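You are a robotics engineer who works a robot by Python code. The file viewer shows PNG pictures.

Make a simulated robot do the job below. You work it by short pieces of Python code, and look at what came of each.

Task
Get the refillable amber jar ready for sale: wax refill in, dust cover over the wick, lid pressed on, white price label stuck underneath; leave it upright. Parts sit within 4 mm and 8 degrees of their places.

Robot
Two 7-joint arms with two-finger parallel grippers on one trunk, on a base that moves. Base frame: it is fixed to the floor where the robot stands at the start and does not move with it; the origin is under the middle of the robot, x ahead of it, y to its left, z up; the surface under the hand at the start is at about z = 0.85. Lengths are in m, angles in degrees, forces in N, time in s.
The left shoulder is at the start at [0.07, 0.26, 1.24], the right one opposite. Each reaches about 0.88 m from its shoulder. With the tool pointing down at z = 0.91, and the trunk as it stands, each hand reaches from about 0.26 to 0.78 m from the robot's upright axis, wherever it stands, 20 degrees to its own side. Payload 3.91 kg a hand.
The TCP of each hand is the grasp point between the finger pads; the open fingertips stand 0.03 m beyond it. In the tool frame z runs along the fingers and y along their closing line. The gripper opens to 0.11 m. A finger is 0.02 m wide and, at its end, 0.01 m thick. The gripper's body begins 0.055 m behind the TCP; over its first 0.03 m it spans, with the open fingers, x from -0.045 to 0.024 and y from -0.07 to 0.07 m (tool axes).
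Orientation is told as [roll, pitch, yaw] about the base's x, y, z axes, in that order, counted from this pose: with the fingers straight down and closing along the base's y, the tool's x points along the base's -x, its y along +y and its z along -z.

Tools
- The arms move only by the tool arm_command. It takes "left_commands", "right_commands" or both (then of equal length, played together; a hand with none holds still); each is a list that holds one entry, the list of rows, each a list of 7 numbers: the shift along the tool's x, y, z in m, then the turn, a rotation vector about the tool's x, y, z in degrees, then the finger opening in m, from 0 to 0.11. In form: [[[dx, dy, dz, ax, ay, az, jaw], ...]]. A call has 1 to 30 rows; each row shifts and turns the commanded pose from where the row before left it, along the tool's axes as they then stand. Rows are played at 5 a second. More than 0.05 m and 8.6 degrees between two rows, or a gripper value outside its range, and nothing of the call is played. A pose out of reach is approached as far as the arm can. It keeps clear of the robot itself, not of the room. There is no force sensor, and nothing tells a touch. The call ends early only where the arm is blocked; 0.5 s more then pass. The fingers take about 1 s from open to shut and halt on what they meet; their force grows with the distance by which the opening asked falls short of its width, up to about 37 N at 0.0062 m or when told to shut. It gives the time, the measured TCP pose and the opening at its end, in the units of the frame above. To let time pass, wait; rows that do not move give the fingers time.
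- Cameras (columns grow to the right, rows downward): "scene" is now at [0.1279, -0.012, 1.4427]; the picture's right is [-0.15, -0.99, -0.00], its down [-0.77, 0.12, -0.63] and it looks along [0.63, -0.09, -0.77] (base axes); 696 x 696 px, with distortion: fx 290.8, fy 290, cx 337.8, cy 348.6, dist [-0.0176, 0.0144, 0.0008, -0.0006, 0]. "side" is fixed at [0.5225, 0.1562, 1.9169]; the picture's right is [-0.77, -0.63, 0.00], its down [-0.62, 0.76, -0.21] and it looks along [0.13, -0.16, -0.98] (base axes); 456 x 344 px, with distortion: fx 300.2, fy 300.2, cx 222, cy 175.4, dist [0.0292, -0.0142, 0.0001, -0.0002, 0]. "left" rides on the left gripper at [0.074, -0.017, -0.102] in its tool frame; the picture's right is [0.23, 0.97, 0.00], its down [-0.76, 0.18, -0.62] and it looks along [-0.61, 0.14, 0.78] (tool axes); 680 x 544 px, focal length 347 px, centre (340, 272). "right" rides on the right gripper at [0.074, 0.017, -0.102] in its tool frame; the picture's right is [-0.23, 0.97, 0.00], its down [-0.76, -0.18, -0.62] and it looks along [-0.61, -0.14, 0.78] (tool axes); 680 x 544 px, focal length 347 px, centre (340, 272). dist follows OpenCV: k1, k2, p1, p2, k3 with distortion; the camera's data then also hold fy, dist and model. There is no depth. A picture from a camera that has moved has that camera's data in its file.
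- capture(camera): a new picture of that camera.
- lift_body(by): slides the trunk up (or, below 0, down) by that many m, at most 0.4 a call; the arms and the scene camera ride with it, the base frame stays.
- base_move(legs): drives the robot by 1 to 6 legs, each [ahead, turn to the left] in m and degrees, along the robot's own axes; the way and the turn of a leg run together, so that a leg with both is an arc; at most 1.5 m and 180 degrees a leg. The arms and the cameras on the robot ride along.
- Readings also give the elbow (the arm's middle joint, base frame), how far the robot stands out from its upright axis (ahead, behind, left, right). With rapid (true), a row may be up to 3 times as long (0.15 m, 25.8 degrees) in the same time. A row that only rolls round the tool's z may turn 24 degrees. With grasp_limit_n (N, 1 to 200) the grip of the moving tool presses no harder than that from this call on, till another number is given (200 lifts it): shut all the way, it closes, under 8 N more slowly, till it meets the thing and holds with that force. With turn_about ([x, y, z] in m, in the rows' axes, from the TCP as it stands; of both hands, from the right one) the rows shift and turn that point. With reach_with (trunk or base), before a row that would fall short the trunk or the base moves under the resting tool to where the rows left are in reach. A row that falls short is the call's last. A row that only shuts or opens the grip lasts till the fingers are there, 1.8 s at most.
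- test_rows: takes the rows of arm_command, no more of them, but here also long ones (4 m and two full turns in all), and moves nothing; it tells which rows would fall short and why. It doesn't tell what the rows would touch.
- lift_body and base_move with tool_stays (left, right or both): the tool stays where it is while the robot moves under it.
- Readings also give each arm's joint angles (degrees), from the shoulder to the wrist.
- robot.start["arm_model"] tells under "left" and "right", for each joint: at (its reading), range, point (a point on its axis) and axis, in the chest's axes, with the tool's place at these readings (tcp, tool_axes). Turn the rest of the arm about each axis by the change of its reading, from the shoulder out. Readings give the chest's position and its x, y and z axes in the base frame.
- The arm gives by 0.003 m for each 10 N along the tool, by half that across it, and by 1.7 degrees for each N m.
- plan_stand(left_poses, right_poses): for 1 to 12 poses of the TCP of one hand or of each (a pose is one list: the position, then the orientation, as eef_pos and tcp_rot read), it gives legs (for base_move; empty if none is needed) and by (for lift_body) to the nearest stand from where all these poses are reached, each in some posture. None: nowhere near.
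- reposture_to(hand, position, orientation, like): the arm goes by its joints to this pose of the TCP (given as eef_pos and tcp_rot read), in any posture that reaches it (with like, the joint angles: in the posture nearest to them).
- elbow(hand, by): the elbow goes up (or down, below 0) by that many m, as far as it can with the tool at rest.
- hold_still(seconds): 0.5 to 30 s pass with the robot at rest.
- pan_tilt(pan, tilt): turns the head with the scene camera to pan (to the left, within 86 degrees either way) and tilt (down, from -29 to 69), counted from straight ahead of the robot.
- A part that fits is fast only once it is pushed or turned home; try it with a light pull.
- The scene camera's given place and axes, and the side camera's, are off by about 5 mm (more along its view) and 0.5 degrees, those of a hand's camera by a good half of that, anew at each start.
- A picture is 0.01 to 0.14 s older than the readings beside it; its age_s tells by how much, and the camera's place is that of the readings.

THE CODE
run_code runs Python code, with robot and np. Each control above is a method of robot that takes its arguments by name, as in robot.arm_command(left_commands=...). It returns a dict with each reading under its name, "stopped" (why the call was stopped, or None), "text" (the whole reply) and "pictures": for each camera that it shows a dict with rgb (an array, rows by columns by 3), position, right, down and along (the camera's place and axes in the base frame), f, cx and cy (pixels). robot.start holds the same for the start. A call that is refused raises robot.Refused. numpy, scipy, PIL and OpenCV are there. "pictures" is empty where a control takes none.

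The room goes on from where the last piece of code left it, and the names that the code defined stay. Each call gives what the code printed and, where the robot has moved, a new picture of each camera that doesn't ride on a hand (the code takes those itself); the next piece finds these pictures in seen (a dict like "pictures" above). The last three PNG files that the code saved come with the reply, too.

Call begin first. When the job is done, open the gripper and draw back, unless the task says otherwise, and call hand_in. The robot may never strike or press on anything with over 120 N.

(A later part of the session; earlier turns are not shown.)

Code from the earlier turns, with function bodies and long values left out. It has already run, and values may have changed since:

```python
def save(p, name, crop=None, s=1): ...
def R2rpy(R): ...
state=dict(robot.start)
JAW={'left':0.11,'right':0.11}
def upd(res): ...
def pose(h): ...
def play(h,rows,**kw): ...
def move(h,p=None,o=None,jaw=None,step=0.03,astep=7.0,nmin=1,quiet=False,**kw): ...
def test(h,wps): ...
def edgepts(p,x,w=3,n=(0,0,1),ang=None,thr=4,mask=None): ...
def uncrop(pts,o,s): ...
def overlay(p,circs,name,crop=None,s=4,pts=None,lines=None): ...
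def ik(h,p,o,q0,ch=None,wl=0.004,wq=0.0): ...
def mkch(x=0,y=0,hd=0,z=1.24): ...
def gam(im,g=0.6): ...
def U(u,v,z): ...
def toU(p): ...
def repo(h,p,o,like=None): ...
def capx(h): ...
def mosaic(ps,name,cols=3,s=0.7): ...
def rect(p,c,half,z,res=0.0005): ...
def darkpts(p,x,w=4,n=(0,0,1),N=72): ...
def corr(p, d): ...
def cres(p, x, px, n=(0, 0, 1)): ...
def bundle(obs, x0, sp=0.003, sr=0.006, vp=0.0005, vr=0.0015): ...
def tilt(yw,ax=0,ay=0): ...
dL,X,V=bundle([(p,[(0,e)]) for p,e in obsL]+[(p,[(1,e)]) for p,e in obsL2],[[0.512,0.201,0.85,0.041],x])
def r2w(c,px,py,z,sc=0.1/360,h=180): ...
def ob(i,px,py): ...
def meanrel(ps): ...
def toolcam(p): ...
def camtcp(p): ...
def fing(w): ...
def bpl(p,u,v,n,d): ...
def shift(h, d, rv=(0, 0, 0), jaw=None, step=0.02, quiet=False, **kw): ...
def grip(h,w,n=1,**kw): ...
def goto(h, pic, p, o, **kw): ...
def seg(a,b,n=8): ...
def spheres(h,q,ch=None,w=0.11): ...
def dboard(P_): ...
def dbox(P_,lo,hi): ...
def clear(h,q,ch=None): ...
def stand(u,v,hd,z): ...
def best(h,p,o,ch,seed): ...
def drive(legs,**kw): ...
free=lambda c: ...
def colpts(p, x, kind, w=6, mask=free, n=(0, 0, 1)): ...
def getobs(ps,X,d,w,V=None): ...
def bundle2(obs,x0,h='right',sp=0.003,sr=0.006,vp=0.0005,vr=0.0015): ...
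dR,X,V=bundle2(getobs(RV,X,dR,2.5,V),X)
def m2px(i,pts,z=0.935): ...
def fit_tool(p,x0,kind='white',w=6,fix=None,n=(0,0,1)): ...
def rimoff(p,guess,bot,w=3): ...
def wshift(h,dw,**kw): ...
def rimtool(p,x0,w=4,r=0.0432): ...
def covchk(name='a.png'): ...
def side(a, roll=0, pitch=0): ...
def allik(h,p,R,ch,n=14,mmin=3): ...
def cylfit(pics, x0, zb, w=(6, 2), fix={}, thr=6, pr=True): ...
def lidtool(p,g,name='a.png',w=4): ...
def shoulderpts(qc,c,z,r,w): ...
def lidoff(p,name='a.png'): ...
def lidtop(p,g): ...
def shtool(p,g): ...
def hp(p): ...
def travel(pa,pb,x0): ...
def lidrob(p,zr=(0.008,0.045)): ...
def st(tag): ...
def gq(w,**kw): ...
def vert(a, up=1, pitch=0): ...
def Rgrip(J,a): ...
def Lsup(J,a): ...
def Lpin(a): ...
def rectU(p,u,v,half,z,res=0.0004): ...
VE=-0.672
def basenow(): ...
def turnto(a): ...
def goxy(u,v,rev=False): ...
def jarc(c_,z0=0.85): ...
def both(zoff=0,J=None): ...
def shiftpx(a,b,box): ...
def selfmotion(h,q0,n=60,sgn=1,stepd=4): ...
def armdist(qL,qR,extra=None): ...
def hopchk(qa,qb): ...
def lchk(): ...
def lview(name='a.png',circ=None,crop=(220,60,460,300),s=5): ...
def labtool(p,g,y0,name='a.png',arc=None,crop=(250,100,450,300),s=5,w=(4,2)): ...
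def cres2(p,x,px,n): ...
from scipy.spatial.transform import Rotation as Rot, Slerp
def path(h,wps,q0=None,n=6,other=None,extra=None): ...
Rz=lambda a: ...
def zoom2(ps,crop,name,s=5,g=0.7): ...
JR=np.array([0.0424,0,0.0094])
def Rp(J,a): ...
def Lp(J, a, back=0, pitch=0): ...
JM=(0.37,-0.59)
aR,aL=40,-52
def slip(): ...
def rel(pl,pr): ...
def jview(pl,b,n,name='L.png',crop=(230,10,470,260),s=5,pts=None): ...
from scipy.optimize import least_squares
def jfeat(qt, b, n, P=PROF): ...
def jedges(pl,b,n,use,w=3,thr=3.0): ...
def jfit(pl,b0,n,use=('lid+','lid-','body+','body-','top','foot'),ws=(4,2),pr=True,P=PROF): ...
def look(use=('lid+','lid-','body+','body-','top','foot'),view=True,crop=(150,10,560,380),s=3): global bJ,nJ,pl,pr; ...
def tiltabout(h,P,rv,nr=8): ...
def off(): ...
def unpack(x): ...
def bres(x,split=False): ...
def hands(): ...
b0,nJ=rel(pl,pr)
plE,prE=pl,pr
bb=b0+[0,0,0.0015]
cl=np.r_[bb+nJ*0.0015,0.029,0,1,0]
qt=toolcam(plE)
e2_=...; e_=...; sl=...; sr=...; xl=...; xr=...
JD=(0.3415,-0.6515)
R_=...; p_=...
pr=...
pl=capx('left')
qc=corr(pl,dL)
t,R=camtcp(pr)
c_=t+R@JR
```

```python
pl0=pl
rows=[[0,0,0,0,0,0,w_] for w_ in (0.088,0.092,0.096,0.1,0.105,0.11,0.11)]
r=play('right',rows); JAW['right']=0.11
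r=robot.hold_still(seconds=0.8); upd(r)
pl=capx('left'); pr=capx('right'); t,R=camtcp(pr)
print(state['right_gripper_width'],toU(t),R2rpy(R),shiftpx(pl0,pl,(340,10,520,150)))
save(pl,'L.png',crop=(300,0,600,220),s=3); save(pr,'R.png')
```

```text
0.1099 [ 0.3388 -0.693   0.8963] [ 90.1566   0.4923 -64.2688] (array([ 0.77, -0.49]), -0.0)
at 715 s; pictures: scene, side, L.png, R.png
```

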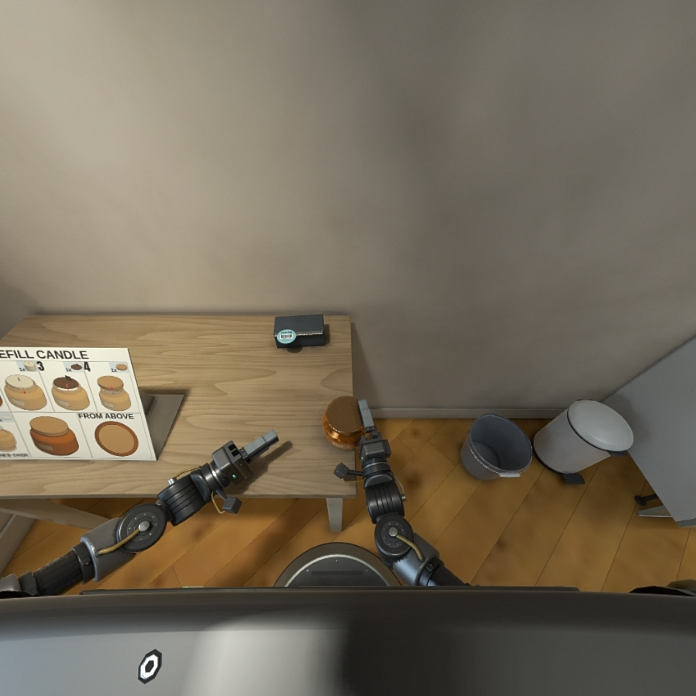

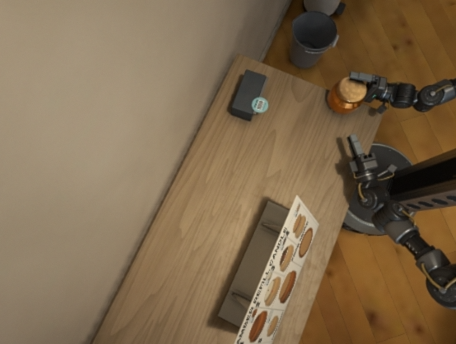

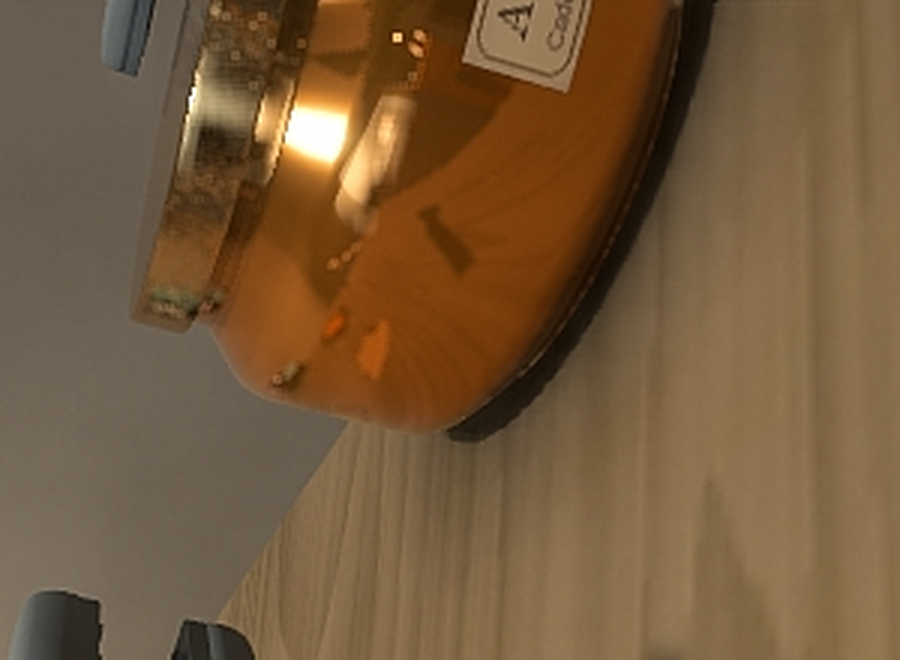

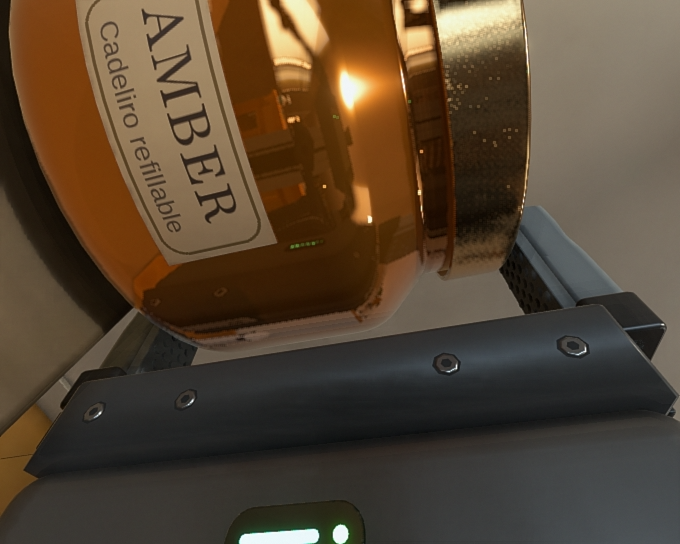

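```python
shift('right',[-0.065,0,-0.015],step=0.005)
pl=capx('left'); print(shiftpx(pl0,pl,(340,10,520,150)))
Jn=np.array([0.3405,-0.650]); Jt=np.array([0.495,-0.312]); dv=(Jt-Jn)/np.linalg.norm(Jt-Jn)
dW=U(*dv,0)-U(0,0,0)
Rd=np.c_[dW,np.cross([0,0,-1.],dW),[0,0,-1.]]
print(R2rpy(Rd))
p0,R0=pose('right')
def mid(Ra,Rb,s_): return Slerp([0,1],Rot.from_matrix([Ra,Rb]))(s_).as_matrix()
S0=U(*(Jn-dv*0.11),0.90)
WR=[(p0,R0),(p0+[0,0,0.09],R0),(U(*(Jn-dv*0.12),1.0),mid(R0,Rd,0.5)),(U(*(Jn-dv*0.11),0.99),Rd),(S0,Rd),(U(*(Jn-dv*0.048),0.90),Rd),(U(*((Jn+Jt)/2-dv*0.048),0.90),Rd),(U(*(Jt-dv*0.048),0.90),Rd)]
p1,R1=pose('left')
WL=[(p1,R1),(p1+[0,0,0.08],R1),(U(0.20,-0.40,1.10),vert(-40,-1,-10)),(U(0.17,-0.33,1.15),vert(-30,-1,-15))]
qLp=path('left',WL); print()
path('right',WR,other=qLp)
test('left',WL[1:]); test('right',WR[1:])
```

```text
right [ 0.5255 -0.6435  0.8952] [90.2, 0.5, -64.3] w 0.1099 q [-8.1, 11.8, -41.1, 85.9, 32.7, 13.5, 103.0] elb [0.1681, -0.9302, 1.0119]
(array([ 0.76, -0.32]), 0.01)
[  0.       0.     -99.1652]
[ 0.269 -0.461  1.022] [ -4.  48. -45. 114.   5.  14. 119.] [ 0.0052 29.824 ] {'board': 0.163, 'wall': 0.529, 'table': 0.081} 0.256
[ 0.2 -0.4  1.1] [-22.  63. -39. 140.  21.  -7. 117.] [0.011  4.0136] {'board': 0.22, 'wall': 0.6, 'table': 0.175} 0.338
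[ 0.17 -0.33  1.15] [-40.  77. -35. 144.  41.  -2. 118.] [0.0432 0.    ] {'board': 0.22, 'wall': 0.623, 'table': 0.207} 0.38

[ 0.336 -0.76   0.985] [ -9.  15. -42. 104.  33.   1.  96.] [ 0.0072 38.1933] {'board': 0.509, 'wall': 0.498, 'table': 0.117} 0.376
[ 0.291 -0.759  1.   ] [-13.   1. -35. 126.  50. -55.  74.] [ 0.0417 17.9542] {'board': 0.514, 'wall': 0.496, 'table': 0.149} 0.344
[ 0.295 -0.75   0.99 ] [  17.   11.  -45.  110.   54. -115.  107.] [0.0634 0.    ] {'board': 0.499, 'wall': 0.412, 'table': 0.171} 0.38
[ 0.295 -0.75   0.9  ] [  15.    8.  -46.  102.   45. -113.  116.] [0.0051 1.9166] {'board': 0.479, 'wall': 0.42, 'table': 0.127} 0.376
[ 0.321 -0.694  0.9  ] [  19.    1.  -46.   92.   44. -110.  117.] [0.003  5.0078] {'board': 0.425, 'wall': 0.393, 'table': 0.104} 0.34
[ 0.398 -0.525  0.9  ] [ 30. -23. -40.  58.  38. -94. 122.] [0.0286 0.    ] {'board': 0.278, 'wall': 0.334, 'table': 0.109} 0.241
[ 0.475 -0.356  0.9  ] [ 35. -23. -40.  50. -12. -75. 171.] [0.1525 0.    ] {'board': 0.22, 'wall': 0.317, 'table': 0.098} 0.244
left hand would fall short: row 3 (row 3: joint 4 at its end (1 is at the shoulder); short by 0.075 m and 10.0 degrees; the last pose is in reach with the trunk moved by -0.45 m; with reach_with the robot looks for a place from which the rows are in reach)
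right hand would fall short: row 3, 4, 5, 6, 7, 8, 9 (row 3: the arm would meet the robot's body; short by 0.006 m and 6.0 degrees; no clear posture reaches the last pose from here; with reach_with the robot looks for a place from which the rows are in reach)
at 719 s; pictures: scene, side
```

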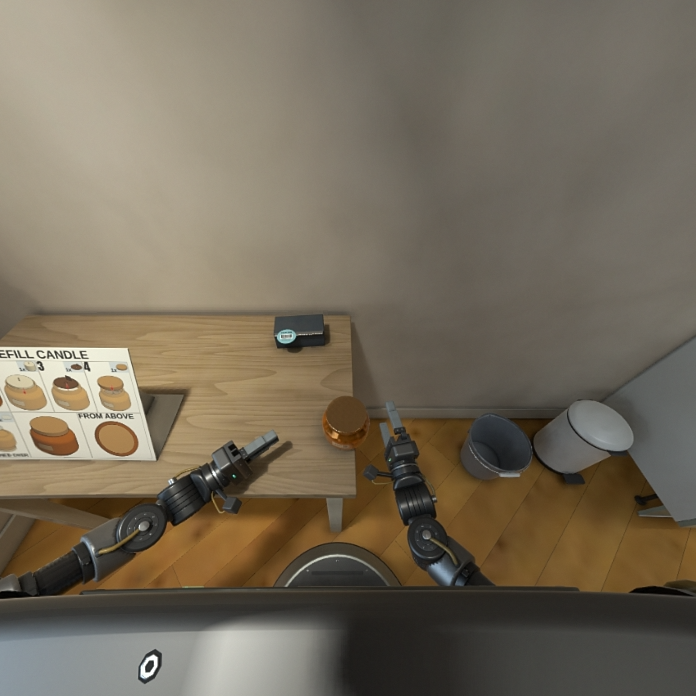

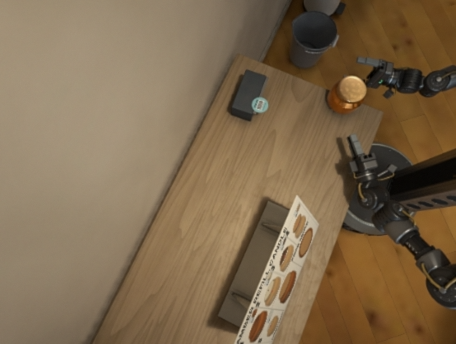

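```python
def slant(a,p):
    d=U(np.cos(np.radians(a)),np.sin(np.radians(a)),0)-U(0,0,0); p=np.radians(p)
    z=d*np.cos(p)+np.array([0,0,-1.])*np.sin(p); x=d*np.sin(p)+np.array([0,0,1.])*np.cos(p)
    return np.c_[x,np.cross(z,x),z]
WL=[(p1,R1),(p1+[0,0,0.08],R1),(U(0.27,-0.42,1.08),vert(-45,-1,0)),(U(0.27,-0.40,1.15),vert(-45,-1,0))]
qLp=path('left',WL); test('left',WL[1:]); print()
for a_,pp in ((65.4,35),(55,35),(45,35)):
    dv=np.array([np.cos(np.radians(a_)),np.sin(np.radians(a_))]); Rs=slant(a_,pp)
    WR=[(p0,R0),(p0+[0,0,0.05],R0),(U(0.30,-0.78,0.96),mid(R0,Rs,0.5)),(U(*(Jn-dv*0.125),0.95),Rs),(U(*(Jn-dv*0.11),0.90),Rs),(U(*(Jn-dv*0.07),0.90),Rs),(U(*(Jn+dv*0.05),0.90),Rs),(U(*(Jn+dv*0.17),0.90),Rs),(U(*(Jn+dv*0.30),0.90),Rs)]
    print(a_); path('right',WR,other=qLp); test('right',WR[1:])
```

```text
[ 0.269 -0.461  1.022] [ -4.  48. -45. 114.   5.  14. 119.] [ 0.0052 29.824 ] {'board': 0.163, 'wall': 0.529, 'table': 0.081} 0.256
[ 0.27 -0.42  1.08] [ -9.  55. -40. 126.  12.   6. 123.] [ 0.0041 18.4326] {'board': 0.177, 'wall': 0.536, 'table': 0.141} 0.303
[ 0.27 -0.4   1.15] [-10.  63. -35. 136.  14.  -1. 129.] [0.0038 8.2607] {'board': 0.185, 'wall': 0.538, 'table': 0.211} 0.348
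every row is in reach

65.4
[ 0.336 -0.76   0.945] [ -9.  14. -42.  96.  33.   7.  99.] [ 0.0044 36.925 ] {'board': 0.505, 'wall': 0.499, 'table': 0.093} 0.329
[ 0.3  -0.78  0.96] [-11.  27. -38. 120.  13. -33. 138.] [ 0.0264 24.395 ] {'board': 0.565, 'wall': 0.502, 'table': 0.136} 0.341
[ 0.288 -0.764  0.95 ] [-14.  16. -16. 112. -32. -30. 172.] [0.1202 0.    ] {'board': 0.554, 'wall': 0.5, 'table': 0.098} 0.356
[ 0.295 -0.75   0.9  ] [ -1.  -4.  21.  91. -81. -36. 172.] [0.0392 0.    ] {'board': 0.578, 'wall': 0.448, 'table': 0.114} 0.38
[ 0.311 -0.714  0.9  ] [  3. -11.  25.  89. -84. -45. 172.] [0.0246 0.    ] {'board': 0.541, 'wall': 0.428, 'table': 0.089} 0.374
[ 0.361 -0.605  0.9  ] [  9. -20.  19.  82. -74. -55. 168.] [0.0116 2.9887] {'board': 0.445, 'wall': 0.381, 'table': 0.064} 0.289
[ 0.411 -0.495  0.9  ] [ 16. -23.   4.  66. -44. -49. 154.] [0.0137 0.    ] {'board': 0.339, 'wall': 0.332, 'table': 0.062} 0.214
[ 0.465 -0.377  0.9  ] [ 32. -23. -20.  39. -27. -27. 164.] [0.0362 0.    ] {'board': 0.242, 'wall': 0.293, 'table': 0.068} 0.168
right hand would fall short: row 5, 6, 7, 8, 9, 10 (row 5: joint 5, 7 at its end (1 is at the shoulder); short by 0.01 m and 24.0 degrees; the last pose is in reach with the trunk moved by -0.15 m; with reach_with the robot looks for a place from which the rows are in reach)
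55
[ 0.336 -0.76   0.945] [ -9.  14. -42.  96.  33.   7.  99.] [ 0.0044 36.925 ] {'board': 0.505, 'wall': 0.499, 'table': 0.093} 0.329
[ 0.3  -0.78  0.96] [-13.  23. -37. 119.  18. -31. 135.] [ 0.0221 24.9135] {'board': 0.562, 'wall': 0.506, 'table': 0.13} 0.338
[ 0.269 -0.752  0.95 ] [-17.  18. -29. 122.  -9. -41. 172.] [0.101 0.   ] {'board': 0.534, 'wall': 0.536, 'table': 0.104} 0.327
[ 0.277 -0.74   0.9  ] [-14.  -2.   6. 104. -54. -35. 172.] [0.0463 0.    ] {'board': 0.543, 'wall': 0.492, 'table': 0.082} 0.377
[ 0.3   -0.707  0.9  ] [ -6. -14.  19.  99. -70. -44. 172.] [0.0185 0.    ] {'board': 0.523, 'wall': 0.458, 'table': 0.077} 0.359
[ 0.369 -0.609  0.9  ] [  4. -20.  13.  88. -58. -52. 166.] [0.0127 2.9063] {'board': 0.437, 'wall': 0.388, 'table': 0.063} 0.282
[ 0.438 -0.511  0.9  ] [ 14. -23.   0.  68. -32. -45. 153.] [0.0121 0.    ] {'board': 0.339, 'wall': 0.322, 'table': 0.061} 0.222
[ 0.513 -0.404  0.9  ] [ 34. -23. -18.  37. -19. -25. 165.] [0.0382 0.    ] {'board': 0.261, 'wall': 0.265, 'table': 0.07} 0.197
right hand would fall short: row 5, 6, 7, 8, 9, 10 (row 5: the arm would meet the robot's body; short by 0.019 m and 21.0 degrees; the last pose is in reach with the trunk moved by -0.15 m; with reach_with the robot looks for a place from which the rows are in reach)
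45
[ 0.336 -0.76   0.945] [ -9.  14. -42.  96.  33.   7.  99.] [ 0.0044 36.925 ] {'board': 0.505, 'wall': 0.499, 'table': 0.093} 0.329
[ 0.3  -0.78  0.96] [-15.  20. -36. 118.  22. -29. 132.] [ 0.0183 25.6538] {'board': 0.559, 'wall': 0.51, 'table': 0.123} 0.336
[ 0.252 -0.738  0.95 ] [-18.  18. -35. 125.   4. -46. 172.] [0.0684 0.    ] {'board': 0.526, 'wall': 0.552, 'table': 0.116} 0.321
[ 0.263 -0.728  0.9  ] [-20.   4. -14. 113. -23. -38. 172.] [0.0456 0.    ] {'board': 0.516, 'wall': 0.526, 'table': 0.069} 0.346
[ 0.291 -0.699  0.9  ] [-14.  -8.   2. 107. -43. -41. 172.] [0.0178 0.    ] {'board': 0.5, 'wall': 0.486, 'table': 0.064} 0.334
[ 0.376 -0.615  0.9  ] [ -1. -15.  -1.  92. -37. -46. 168.] [0.0086 4.0524] {'board': 0.424, 'wall': 0.397, 'table': 0.06} 0.273
[ 0.461 -0.53   0.9  ] [ 14. -20.  -8.  70. -19. -40. 160.] [0.0102 3.1567] {'board': 0.342, 'wall': 0.316, 'table': 0.061} 0.232
[ 0.553 -0.438  0.9  ] [ 36. -23. -16.  35. -11. -24. 166.] [0.0389 0.    ] {'board': 0.285, 'wall': 0.243, 'table': 0.072} 0.229
right hand would fall short: row 3, 4, 5, 6, 7, 8 (row 3: the arm would meet the robot's body; short by 0.021 m and 14.0 degrees; the last pose is in reach with the trunk moved by -0.05 m; with reach_with the robot looks for a place from which the rows are in reach)
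at 719 s; pictures: scene, side
```

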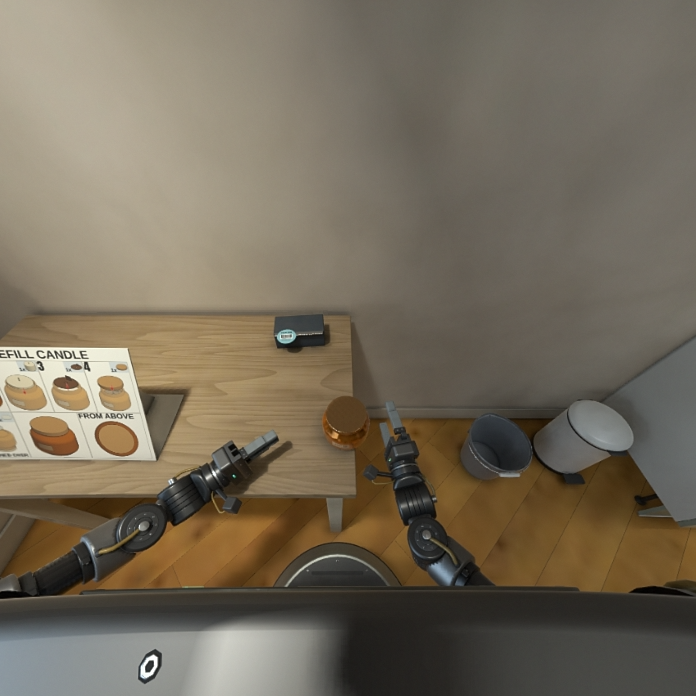

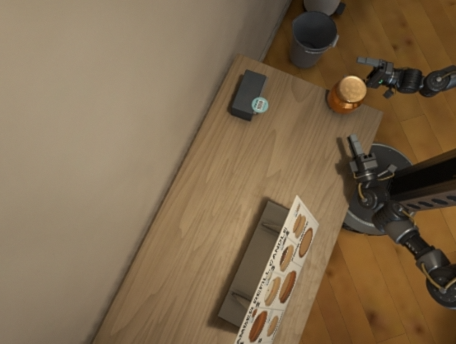

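```python
a_=65.4; dv=np.array([np.cos(np.radians(a_)),np.sin(np.radians(a_))])
def chain(q,poses):
    out=[]
    for p_,R_ in poses:
        r=ik('right',p_,R_,q,wq=0.0005); q=r[0]; r=ik('right',p_,R_,q,wq=0.0); q=r[0]
        out.append((np.round(q),round(float(r[1]),4),round(float(r[2]))))
    return out
for nm,Rs,bk in (('slant35',slant(a_,35),0.07),('slant20',slant(a_,20),0.07),('slant55',slant(a_,55),0.06),('down-x',slant(a_,90)@Rz(180),0.048),('down70-x',slant(a_,75)@Rz(180),0.055)):
    poses=[(U(*(Jn+dv*(s_-bk)),0.90),Rs) for s_ in (-0.04,0.05,0.14,0.23,0.30,0.372)]
    for q0 in ([10,35,-55,100,0,-30,-150],[10,35,-55,100,0,-30,-60]):
        print(nm,q0[-1]); 
        for o_ in chain(np.array(q0,float),poses): print('   ',o_)
```

```text
slant35 -150
    (array([  41.,   46.,  -95.,  104.,   -2.,   -9., -134.]), 0.0, 38)
    (array([  46.,   34.,  -97.,   97.,   -3.,  -14., -129.]), 0.0, 43)
    (array([  48.,   21.,  -95.,   86.,   -7.,  -15., -125.]), 0.0, 44)
    (array([  50.,    7.,  -93.,   70.,  -10.,  -12., -123.]), 0.0, 30)
    (array([  51.,   -5.,  -92.,   51.,  -12.,   -6., -124.]), 0.0, 18)
    (array([  54.,  -23., -106.,   21.,   -7.,    9., -110.]), 0.0114, 0)
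slant35 -60
    (array([  43.,   46.,  -98.,  104.,   -0.,   -9., -133.]), 0.0, 39)
    (array([  46.,   34.,  -97.,   97.,   -3.,  -14., -129.]), 0.0, 43)
    (array([  48.,   21.,  -95.,   86.,   -7.,  -15., -125.]), 0.0, 44)
    (array([  50.,    7.,  -93.,   70.,  -10.,  -12., -123.]), 0.0, 30)
    (array([  51.,   -5.,  -92.,   51.,  -12.,   -6., -124.]), 0.0, 18)
    (array([  54.,  -23., -106.,   21.,   -7.,    9., -110.]), 0.0114, 0)
slant20 -150
    (array([  39.,   45., -103.,   96.,   17.,    8., -136.]), 0.0, 36)
    (array([  42.,   34., -101.,   90.,   15.,    2., -133.]), 0.0, 39)
    (array([  44.,   21., -100.,   80.,   12.,   -0., -129.]), 0.0, 43)
    (array([  45.,    8.,  -96.,   65.,    8.,    2., -127.]), 0.0, 31)
    (array([  45.,   -5.,  -93.,   46.,    4.,    8., -128.]), 0.0, 18)
    (array([  46.,  -23.,  -88.,   15.,    0.,   20., -130.]), 0.0161, 0)
slant20 -60
    (array([  39.,   45., -103.,   96.,   17.,    8., -136.]), 0.0, 36)
    (array([  42.,   34., -101.,   90.,   15.,    2., -133.]), 0.0, 39)
    (array([  44.,   21., -100.,   80.,   12.,   -0., -129.]), 0.0, 43)
    (array([  45.,    8.,  -96.,   65.,    8.,    2., -127.]), 0.0, 31)
    (array([  45.,   -5.,  -93.,   46.,    4.,    8., -128.]), 0.0, 18)
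    (array([  46.,  -23.,  -88.,   15.,    0.,   20., -130.]), 0.0161, 0)
slant55 -150
    (array([  46.,   40.,  -86.,  107.,  -33.,  -28., -118.]), 0.0, 37)
    (array([  53.,   27.,  -92.,   98.,  -33.,  -29., -111.]), 0.0, 46)
    (array([  55.,   13.,  -91.,   83.,  -35.,  -26., -110.]), 0.0, 36)
    (array([  56.,   -1.,  -88.,   62.,  -37.,  -22., -114.]), 0.0, 22)
    (array([  57.,  -17.,  -85.,   35.,  -37.,  -13., -123.]), 0.0002, 6)
    (array([  53.,  -23.,  -68.,   26.,  -33.,  -20., -142.]), 0.0449, 0)
slant55 -60
    (array([  48.,   40.,  -90.,  107.,  -31.,  -28., -118.]), 0.0, 37)
    (array([  53.,   27.,  -92.,   98.,  -33.,  -29., -111.]), 0.0, 46)
    (array([  55.,   13.,  -91.,   83.,  -35.,  -26., -110.]), 0.0, 36)
    (array([  56.,   -1.,  -88.,   62.,  -37.,  -22., -114.]), 0.0, 22)
    (array([  57.,  -17.,  -85.,   35.,  -37.,  -13., -123.]), 0.0002, 6)
    (array([  53.,  -23.,  -68.,   26.,  -33.,  -20., -142.]), 0.0449, 0)
down-x -150
    (array([  10.,   -1.,  -28.,  100.,   11., -109.,  -48.]), 0.0001, 6)
    (array([  19.,   -8.,  -37.,   84.,   21., -105.,  -48.]), 0.0001, 10)
    (array([ 27., -18., -30.,  64.,  -7., -97., -24.]), 0.0001, 5)
    (array([ 46., -23., -34.,  33., -44., -75.,  17.]), 0.0282, 0)
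    (array([ 47., -23., -40.,  34., -44., -68.,  21.]), 0.0834, 0)
    (array([ 48., -23., -46.,  35., -43., -60.,  27.]), 0.1405, 0)
down-x -60
    (array([  10.,   -1.,  -28.,  100.,   11., -109.,  -48.]), 0.0001, 6)
    (array([  19.,   -8.,  -37.,   84.,   21., -105.,  -48.]), 0.0001, 10)
    (array([ 27., -18., -30.,  64.,  -7., -97., -24.]), 0.0001, 5)
    (array([ 46., -23., -34.,  33., -44., -75.,  17.]), 0.0282, 0)
    (array([ 47., -23., -40.,  34., -44., -68.,  21.]), 0.0834, 0)
    (array([ 48., -23., -46.,  35., -43., -60.,  27.]), 0.1405, 0)
down70-x -150
    (array([   4.,   -4.,  -23.,  105.,   41., -102.,  -82.]), 0.0, 13)
    (array([ 11., -11., -29.,  91.,  43., -97., -78.]), 0.0, 12)
    (array([ 27., -13., -19.,  67., -65., -81.,  23.]), 0.0001, 10)
    (array([ 50., -18., -51.,  36., -56., -50.,  39.]), 0.0001, 5)
    (array([ 49., -23., -44.,  30., -41., -53.,  22.]), 0.0357, 0)
    (array([ 50., -23., -52.,  32., -41., -46.,  30.]), 0.0936, 0)
down70-x -60
    (array([   4.,   -4.,  -23.,  105.,   41., -102.,  -82.]), 0.0, 13)
    (array([ 11., -11., -29.,  91.,  43., -97., -78.]), 0.0, 12)
    (array([ 27., -13., -19.,  67., -65., -81.,  23.]), 0.0001, 10)
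    (array([ 50., -18., -51.,  36., -56., -50.,  39.]), 0.0001, 5)
    (array([ 49., -23., -44.,  30., -41., -53.,  22.]), 0.0357, 0)
    (array([ 50., -23., -52.,  32., -41., -46.,  30.]), 0.0936, 0)
at 719 s; pictures: none, as the robot has not moved
```

```python
Rs=slant(a_,35)
p0,R0=pose('right')
PQ=U(0.30,-0.80,0.99)
Rq=Rs@Rz(-90)   # camera to the left, as now
WR=[(p0,R0),(p0+[0,0,0.07],R0),(PQ,vert(40,1,-5))]
Rq0=vert(50,1,-15)
WR+=[(PQ,Rq0@Rz(-90)),(PQ,Rq@Rz(-180)),(PQ,Rq@Rz(-270)),(U(*(Jn-dv*0.125),0.95),Rs),(U(*(Jn-dv*0.11),0.90),Rs)]+[(U(*(Jn+dv*(s_-0.07)),0.90),Rs) for s_ in (0,0.1,0.2,0.3,0.34)]
path('right',WR,other=qLp); test('right',WR[1:])
print(state['trunk travel left (down, up)'])
```

```text
[ 0.336 -0.76   0.965] [ -9.  15. -42. 101.  33.   4.  98.] [ 0.0058 37.6208] {'board': 0.507, 'wall': 0.499, 'table': 0.109} 0.322
[ 0.3  -0.8   0.99] [ -6.  41. -43. 113.  11.   2. 115.] [ 0.0085 31.4917] {'board': 0.621, 'wall': 0.514, 'table': 0.193} 0.38
[ 0.3  -0.8   0.99] [  9.  53. -55. 114.   2.  -1.  40.] [ 0.0135 29.9347] {'board': 0.633, 'wall': 0.462, 'table': 0.218} 0.38
[ 0.3  -0.8   0.99] [ 32.  57. -67. 117. -24.  -9. -38.] [ 0.0108 27.1812] {'board': 0.63, 'wall': 0.433, 'table': 0.245} 0.38
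[ 0.3  -0.8   0.99] [  39.   57.  -73.  118.  -24.  -11. -124.] [ 0.0178 25.7484] {'board': 0.639, 'wall': 0.436, 'table': 0.238} 0.38
[ 0.288 -0.764  0.95 ] [  33.   51.  -75.  113.  -17.  -13. -134.] [ 0.0024 30.517 ] {'board': 0.606, 'wall': 0.45, 'table': 0.18} 0.38
[ 0.295 -0.75   0.9  ] [  30.   46.  -77.  105.  -13.  -10. -139.] [ 0.0031 33.4158] {'board': 0.588, 'wall': 0.446, 'table': 0.138} 0.38
[ 0.311 -0.714  0.9  ] [  32.   40.  -77.  101.  -14.  -12. -138.] [ 0.0011 33.9395] {'board': 0.551, 'wall': 0.429, 'table': 0.108} 0.38
[ 0.353 -0.623  0.9  ] [  36.   27.  -77.   92.  -17.  -17. -136.] [ 0.0033 35.8909] {'board': 0.458, 'wall': 0.389, 'table': 0.059} 0.302
[ 0.395 -0.532  0.9  ] [  40.   12.  -77.   77.  -18.  -17. -135.] [ 0.0054 35.3886] {'board': 0.367, 'wall': 0.349, 'table': 0.059} 0.233
[ 0.436 -0.441  0.9  ] [  45.   -3.  -77.   56.  -18.  -12. -136.] [ 0.0113 19.6161] {'board': 0.28, 'wall': 0.312, 'table': 0.062} 0.183
[ 0.453 -0.405  0.9  ] [  47.  -12.  -78.   40.  -18.   -6. -137.] [ 0.0102 10.6518] {'board': 0.246, 'wall': 0.294, 'table': 0.061} 0.173
every row is in reach
[-0.898, 0.042]
at 719 s; pictures: scene, side
```

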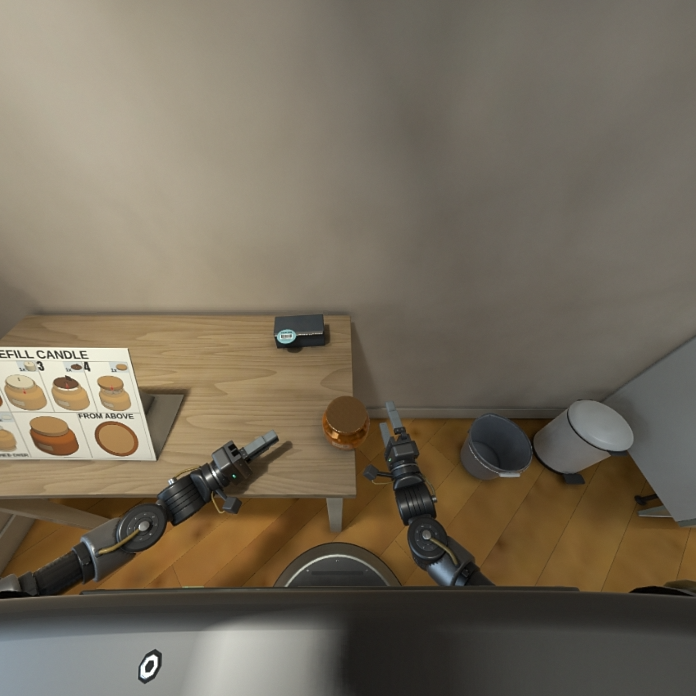

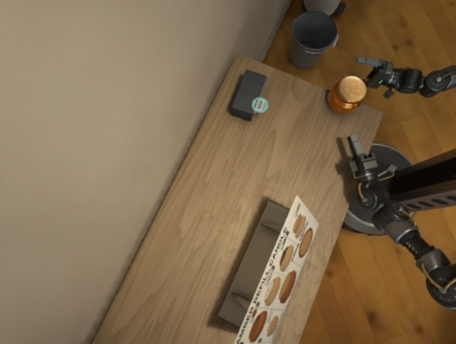

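```python
p1,R1=pose('left')
for p_,R_ in [(p1+[0,0,0.08],R1),(U(0.27,-0.42,1.08),vert(-45,-1,0)),(U(0.27,-0.40,1.15),vert(-45,-1,0))]:
    r=move('left',p_,R_,step=0.025)
    if r['stopped']: break
lchk()
for p_,R_ in WR[1:7]:
    r=move('right',p_,R_,jaw=0.08,step=0.02,astep=8); JAW['right']=0.08
    if r['stopped']: print('STOP'); break
pr=capx('right'); qc=corr(pr,dR)
overlay(qc,jarc(U(*Jn,0.85)),'R.png',s=1.6)
```

```text
left [ 0.3821 -0.3728  1.0202] [-90.0, 0.0, 53.3] w 0.0105 q [-4.0, 48.0, -45.3, 115.2, 5.4, 12.7, 119.5] elb [-0.0201, -0.1067, 1.1181]
left [ 0.3741 -0.3334  1.0802] [-89.9, 0.0, 60.6] w 0.0105 q [-9.5, 54.7, -39.4, 126.5, 11.9, 4.4, 122.9] elb [-0.0521, -0.0816, 1.1509]
left [ 0.3656 -0.3126  1.1515] [-89.9, 0.0, 60.6] w 0.0105 q [-10.4, 63.9, -34.3, 136.4, 13.5, -1.3, 130.1] elb [-0.0496, -0.0494, 1.2048]
    {'board': 0.186, 'wall': 0.539, 'table': 0.215} arm/jar 0.294 elbU [-0.06 -0.03  1.2 ]
right [ 0.5237 -0.644   0.9649] [90.1, 0.5, -64.3] w 0.0799 q [-9.6, 15.2, -42.1, 102.2, 33.4, 1.7, 97.2] elb [0.1613, -0.9559, 1.0185]
right [ 0.5033 -0.6911  0.9895] [85.1, 0.2, -34.5] w 0.0799 q [-5.0, 42.4, -43.8, 112.1, 10.2, 3.2, 117.3] elb [0.2382, -1.0977, 1.0932]
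right [ 0.5013 -0.6927  0.9904] [-1.4, -75.0, 66.6] w 0.0799 q [7.7, 52.1, -55.2, 115.1, 3.7, -2.9, 35.9] elb [0.3021, -1.1244, 1.1401]
right [ 0.5012 -0.6901  0.9915] [-55.1, 0.1, 170.6] w 0.0799 q [32.9, 56.6, -68.3, 117.3, -22.7, -10.3, -39.7] elb [0.389, -1.1249, 1.1956]
right [ 0.5025 -0.6925  0.988 ] [-0.3, 54.9, -99.3] w 0.0799 q [37.9, 57.4, -75.6, 116.8, -19.3, -9.5, -128.7] elb [0.4006, -1.1207, 1.2134]
right [ 0.4823 -0.6579  0.951 ] [0.3, 55.1, -98.9] w 0.0799 q [33.5, 51.1, -77.1, 113.5, -15.1, -13.2, -133.9] elb [0.392, -1.0935, 1.1722]
at 735 s; pictures: scene, side, R.png
```

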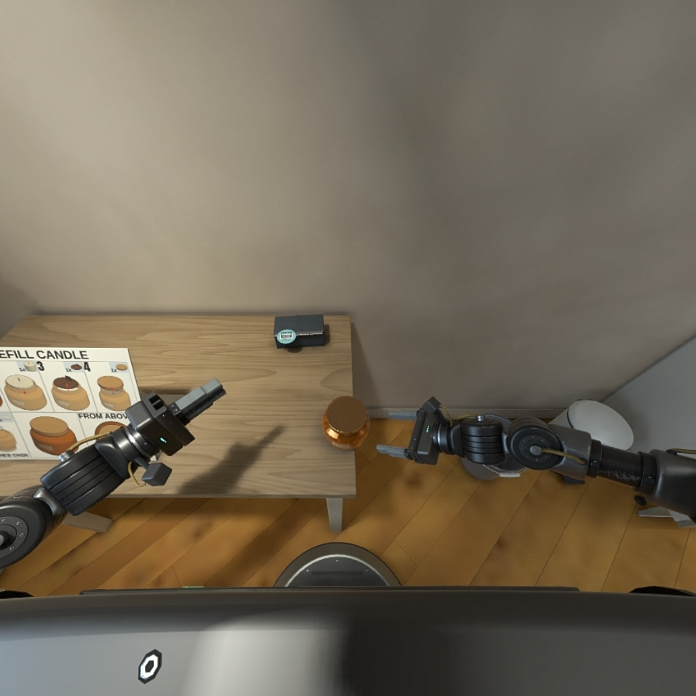

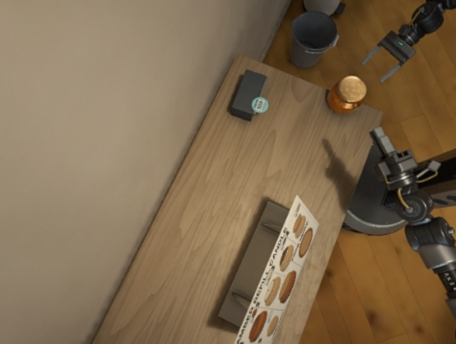

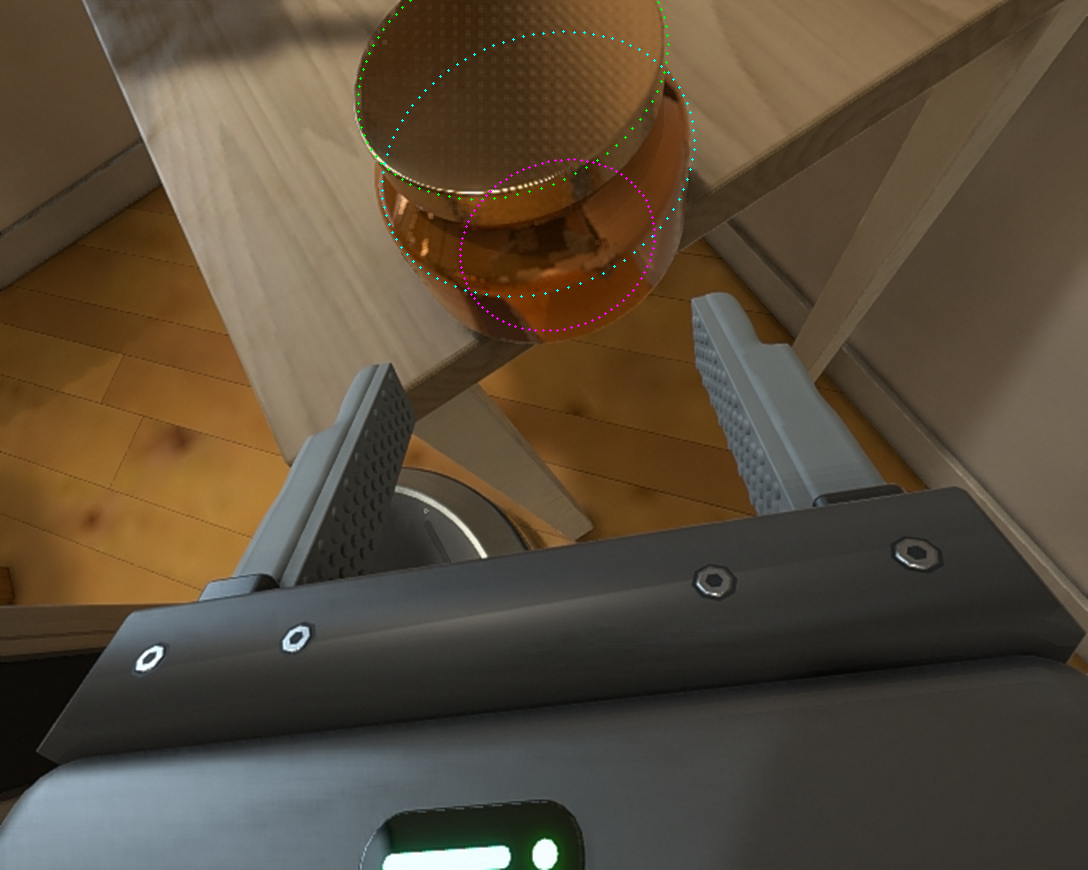

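```python
ZP=0.889
move('right',U(*(Jn-dv*0.10),ZP),Rs,step=0.01)
move('right',U(*(Jn-dv*0.082),ZP),Rs,step=0.006)
r=move('right',U(*(Jn+dv*(0.06-0.075)),ZP),Rs,step=0.004)
pr=capx('right'); qc=corr(pr,dR)
overlay(qc,jarc(U(*(Jn+dv*0.06),0.85)),'R.png',s=1.6); print(state['right_gripper_width'])
```

```text
right [ 0.4835 -0.6361  0.8876] [0.2, 55.1, -98.9] w 0.0799 q [30.4, 43.6, -78.5, 101.3, -11.6, -9.0, -139.7] elb [0.3917, -1.0591, 1.1372]
right [ 0.4872 -0.6175  0.891 ] [-0.7, 54.9, -100.1] w 0.0799 q [31.3, 41.4, -78.2, 100.5, -12.5, -10.8, -138.4] elb [0.3962, -1.0446, 1.1339]
right [ 0.4973 -0.5515  0.8896] [0.5, 55.0, -98.8] w 0.0797 q [34.2, 32.0, -78.4, 94.2, -14.2, -13.8, -137.7] elb [0.4139, -0.9837, 1.1129]
0.0797
at 741 s; pictures: scene, side, R.png
```

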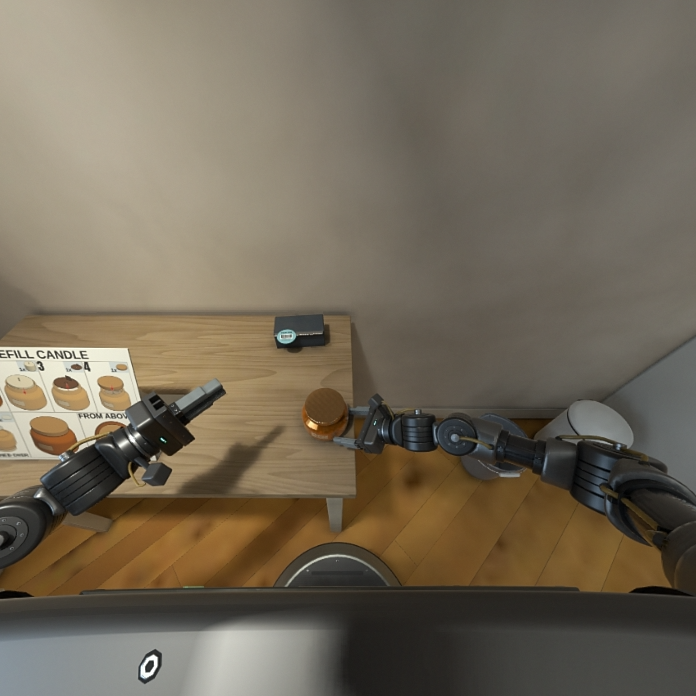

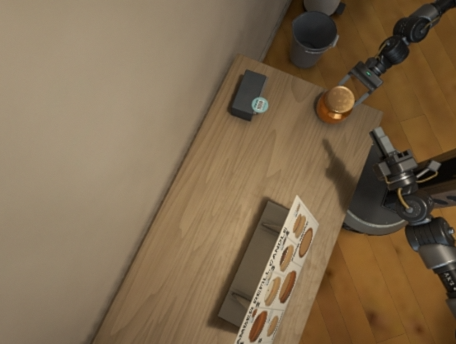

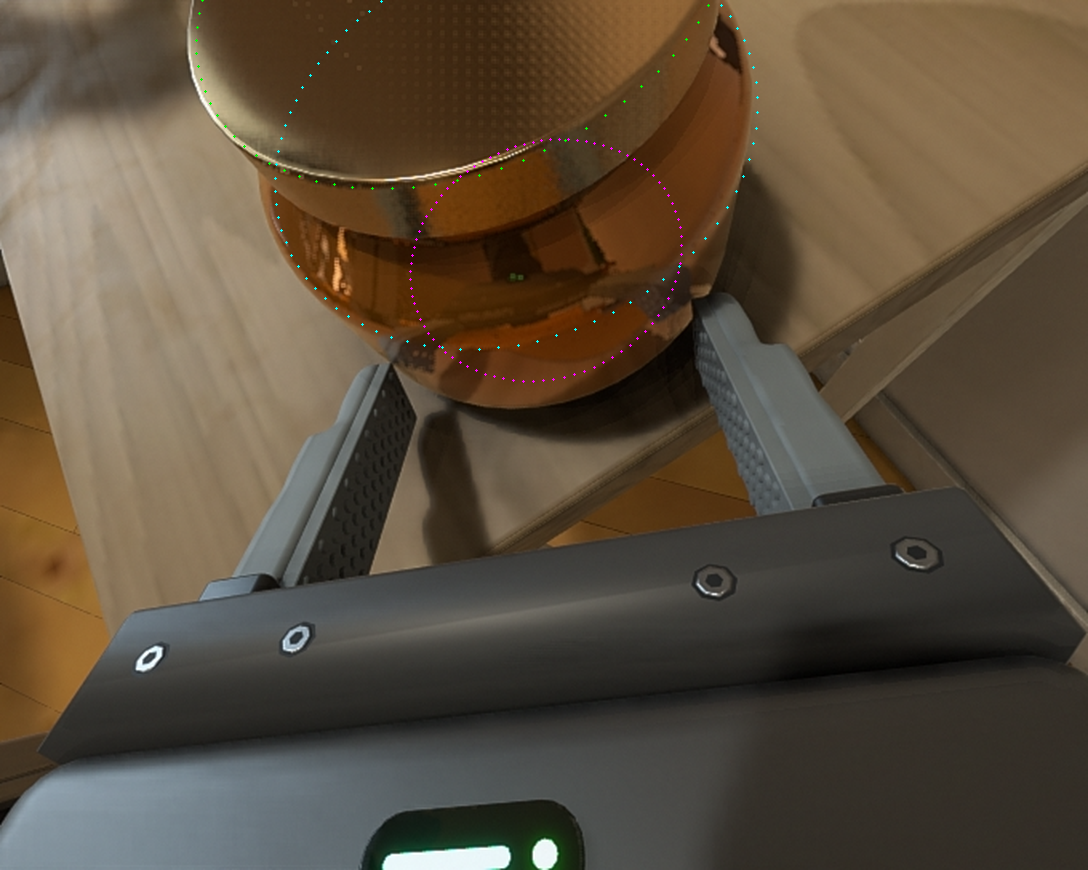

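```python
prP=pr
for s_ in (0.20,0.30,0.345):
    r=move('right',U(*(Jn+dv*(s_-0.075)),ZP+0.001),Rs,step=0.006)
    pr=capx('right'); print(shiftpx(prP,pr,(150,60,450,240)),state['chest position'])
    if r['stopped']: print('STOP',r['stopped']); break
qc=corr(pr,dR)
overlay(qc,jarc(U(*(Jn+dv*s_),0.85)),'R.png',s=1.6); print(state['right_gripper_width'])
```

```text
right [ 0.5188 -0.4115  0.8889] [-0.7, 55.2, -99.7] w 0.0801 q [40.3, 11.7, -78.6, 74.2, -16.9, -14.0, -135.6] elb [0.4318, -0.8467, 1.1053]
(array([1.56, 4.11]), -0.45) [0.0441, -0.6351, 1.3876]
right [ 0.5375 -0.3142  0.8916] [0.5, 54.9, -98.9] w 0.0801 q [45.6, -5.3, -79.6, 49.7, -17.2, -7.3, -136.1] elb [0.4221, -0.7327, 1.131]
(array([0.67, 6.17]), 0.23) [0.0439, -0.6351, 1.3876]
right [ 0.5429 -0.2701  0.8906] [0.5, 55.0, -98.8] w 0.0801 q [48.7, -17.6, -80.9, 27.4, -16.6, 2.6, -137.0] elb [0.4017, -0.6589, 1.1605]
(array([1.8 , 5.87]), 0.42) [0.0441, -0.6347, 1.3884]
0.0801
at 752 s; pictures: scene, side, R.png
```

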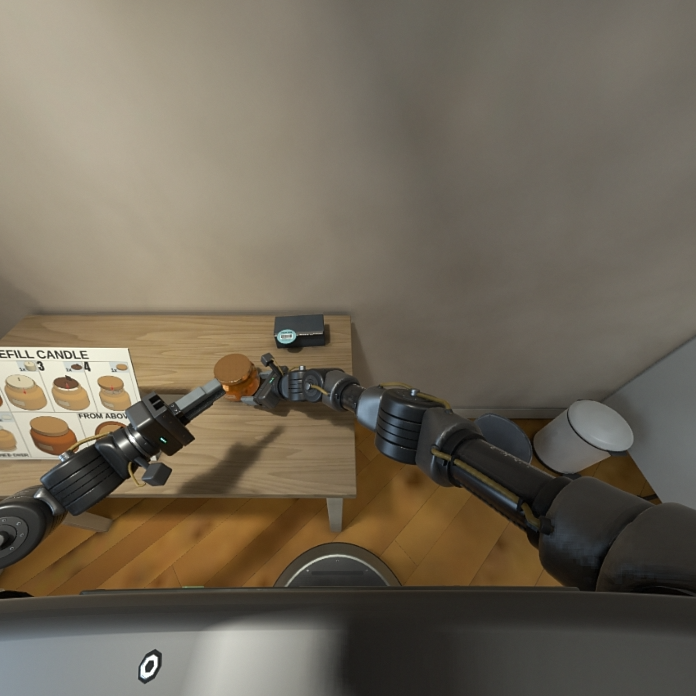

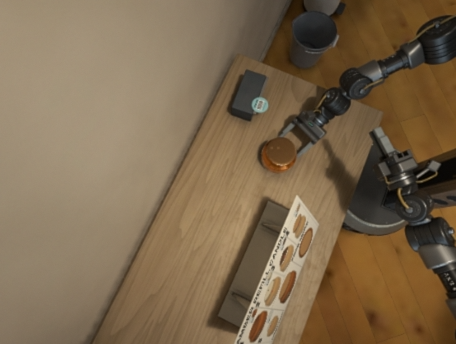

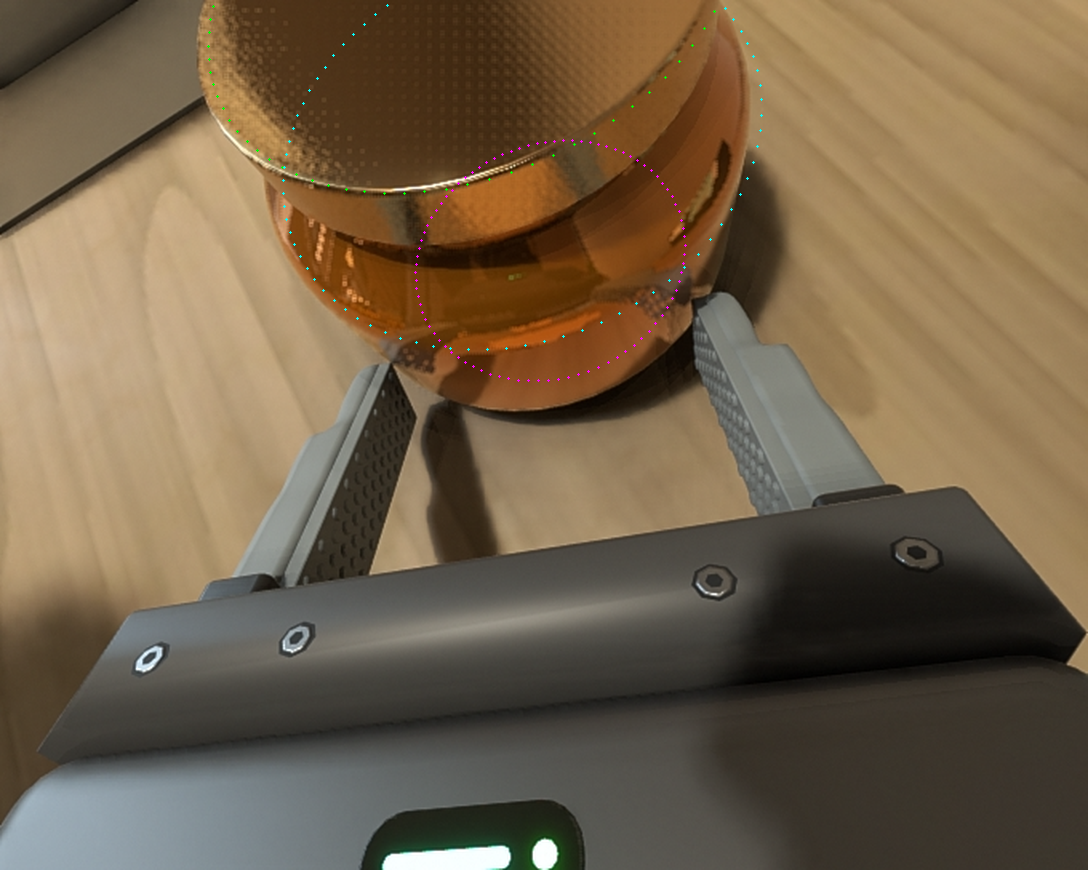

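```python
move('right',U(*(Jn+dv*0.23),ZP+0.004),Rs,step=0.008)
move('right',U(*(Jn+dv*0.10),0.96),Rs,step=0.02)
pr=capx('right')
r=move('right',U(*(Jn-dv*0.02),1.02),Rs,jaw=0.11,step=0.025); JAW['right']=0.11
JF=Jn+dv*0.345
p1,R1=pose('left')
Rv_=vert(-15,-1,0); pv=U(*JF,0.955)-Rv_[:,2]*0.15-Rv_[:,0]*0.0
WL=[(p1,R1),(U(0.31,-0.36,1.06),vert(-25,-1)),(pv,Rv_)]
path('left',WL); test('left',WL[1:])
Rv2=vert(5,-1,0); pv2=U(*JF,0.955)-Rv2[:,2]*0.15
path('left',[(p1,R1),(U(0.31,-0.38,1.06),vert(-15,-1)),(pv2,Rv2)])
save(pr,'R.png')
```

```text
right [ 0.5394 -0.3079  0.893 ] [-0.7, 55.1, -99.8] w 0.0795 q [46.1, -6.5, -80.0, 47.6, -17.1, -6.1, -135.4] elb [0.4231, -0.7262, 1.1347]
right [ 0.5169 -0.4383  0.96  ] [-0.2, 54.9, -99.1] w 0.0795 q [43.6, 18.8, -76.0, 91.1, -23.7, -22.7, -127.9] elb [0.4549, -0.8903, 1.1238]
right [ 0.4966 -0.5567  1.0192] [0.7, 55.1, -98.8] w 0.1094 q [43.3, 38.1, -73.0, 115.5, -28.3, -25.8, -120.2] elb [0.448, -1.0108, 1.1647]
[ 0.31 -0.36  1.06] [-14.  50. -35. 123.  24.  -3. 120.] [ 0.0052 20.9425] {'board': 0.132, 'wall': 0.517, 'table': 0.128} 0.282
[ 0.339 -0.297  0.955] [-13.  41. -34. 101.  29.   9. 123.] [ 0.008  43.2342] {'board': 0.06, 'wall': 0.496, 'table': 0.026} 0.317
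every row is in reach
[ 0.31 -0.38  1.06] [-15.  40. -35. 125.  30.  -9. 110.] [ 0.0099 18.6291] {'board': 0.158, 'wall': 0.522, 'table': 0.127} 0.244
[ 0.335 -0.349  0.955] [-14.  22. -34. 104.  42.  -0. 104.] [ 0.0082 39.9511] {'board': 0.137, 'wall': 0.505, 'table': 0.026} 0.229
at 757 s; pictures: scene, side, R.png
```

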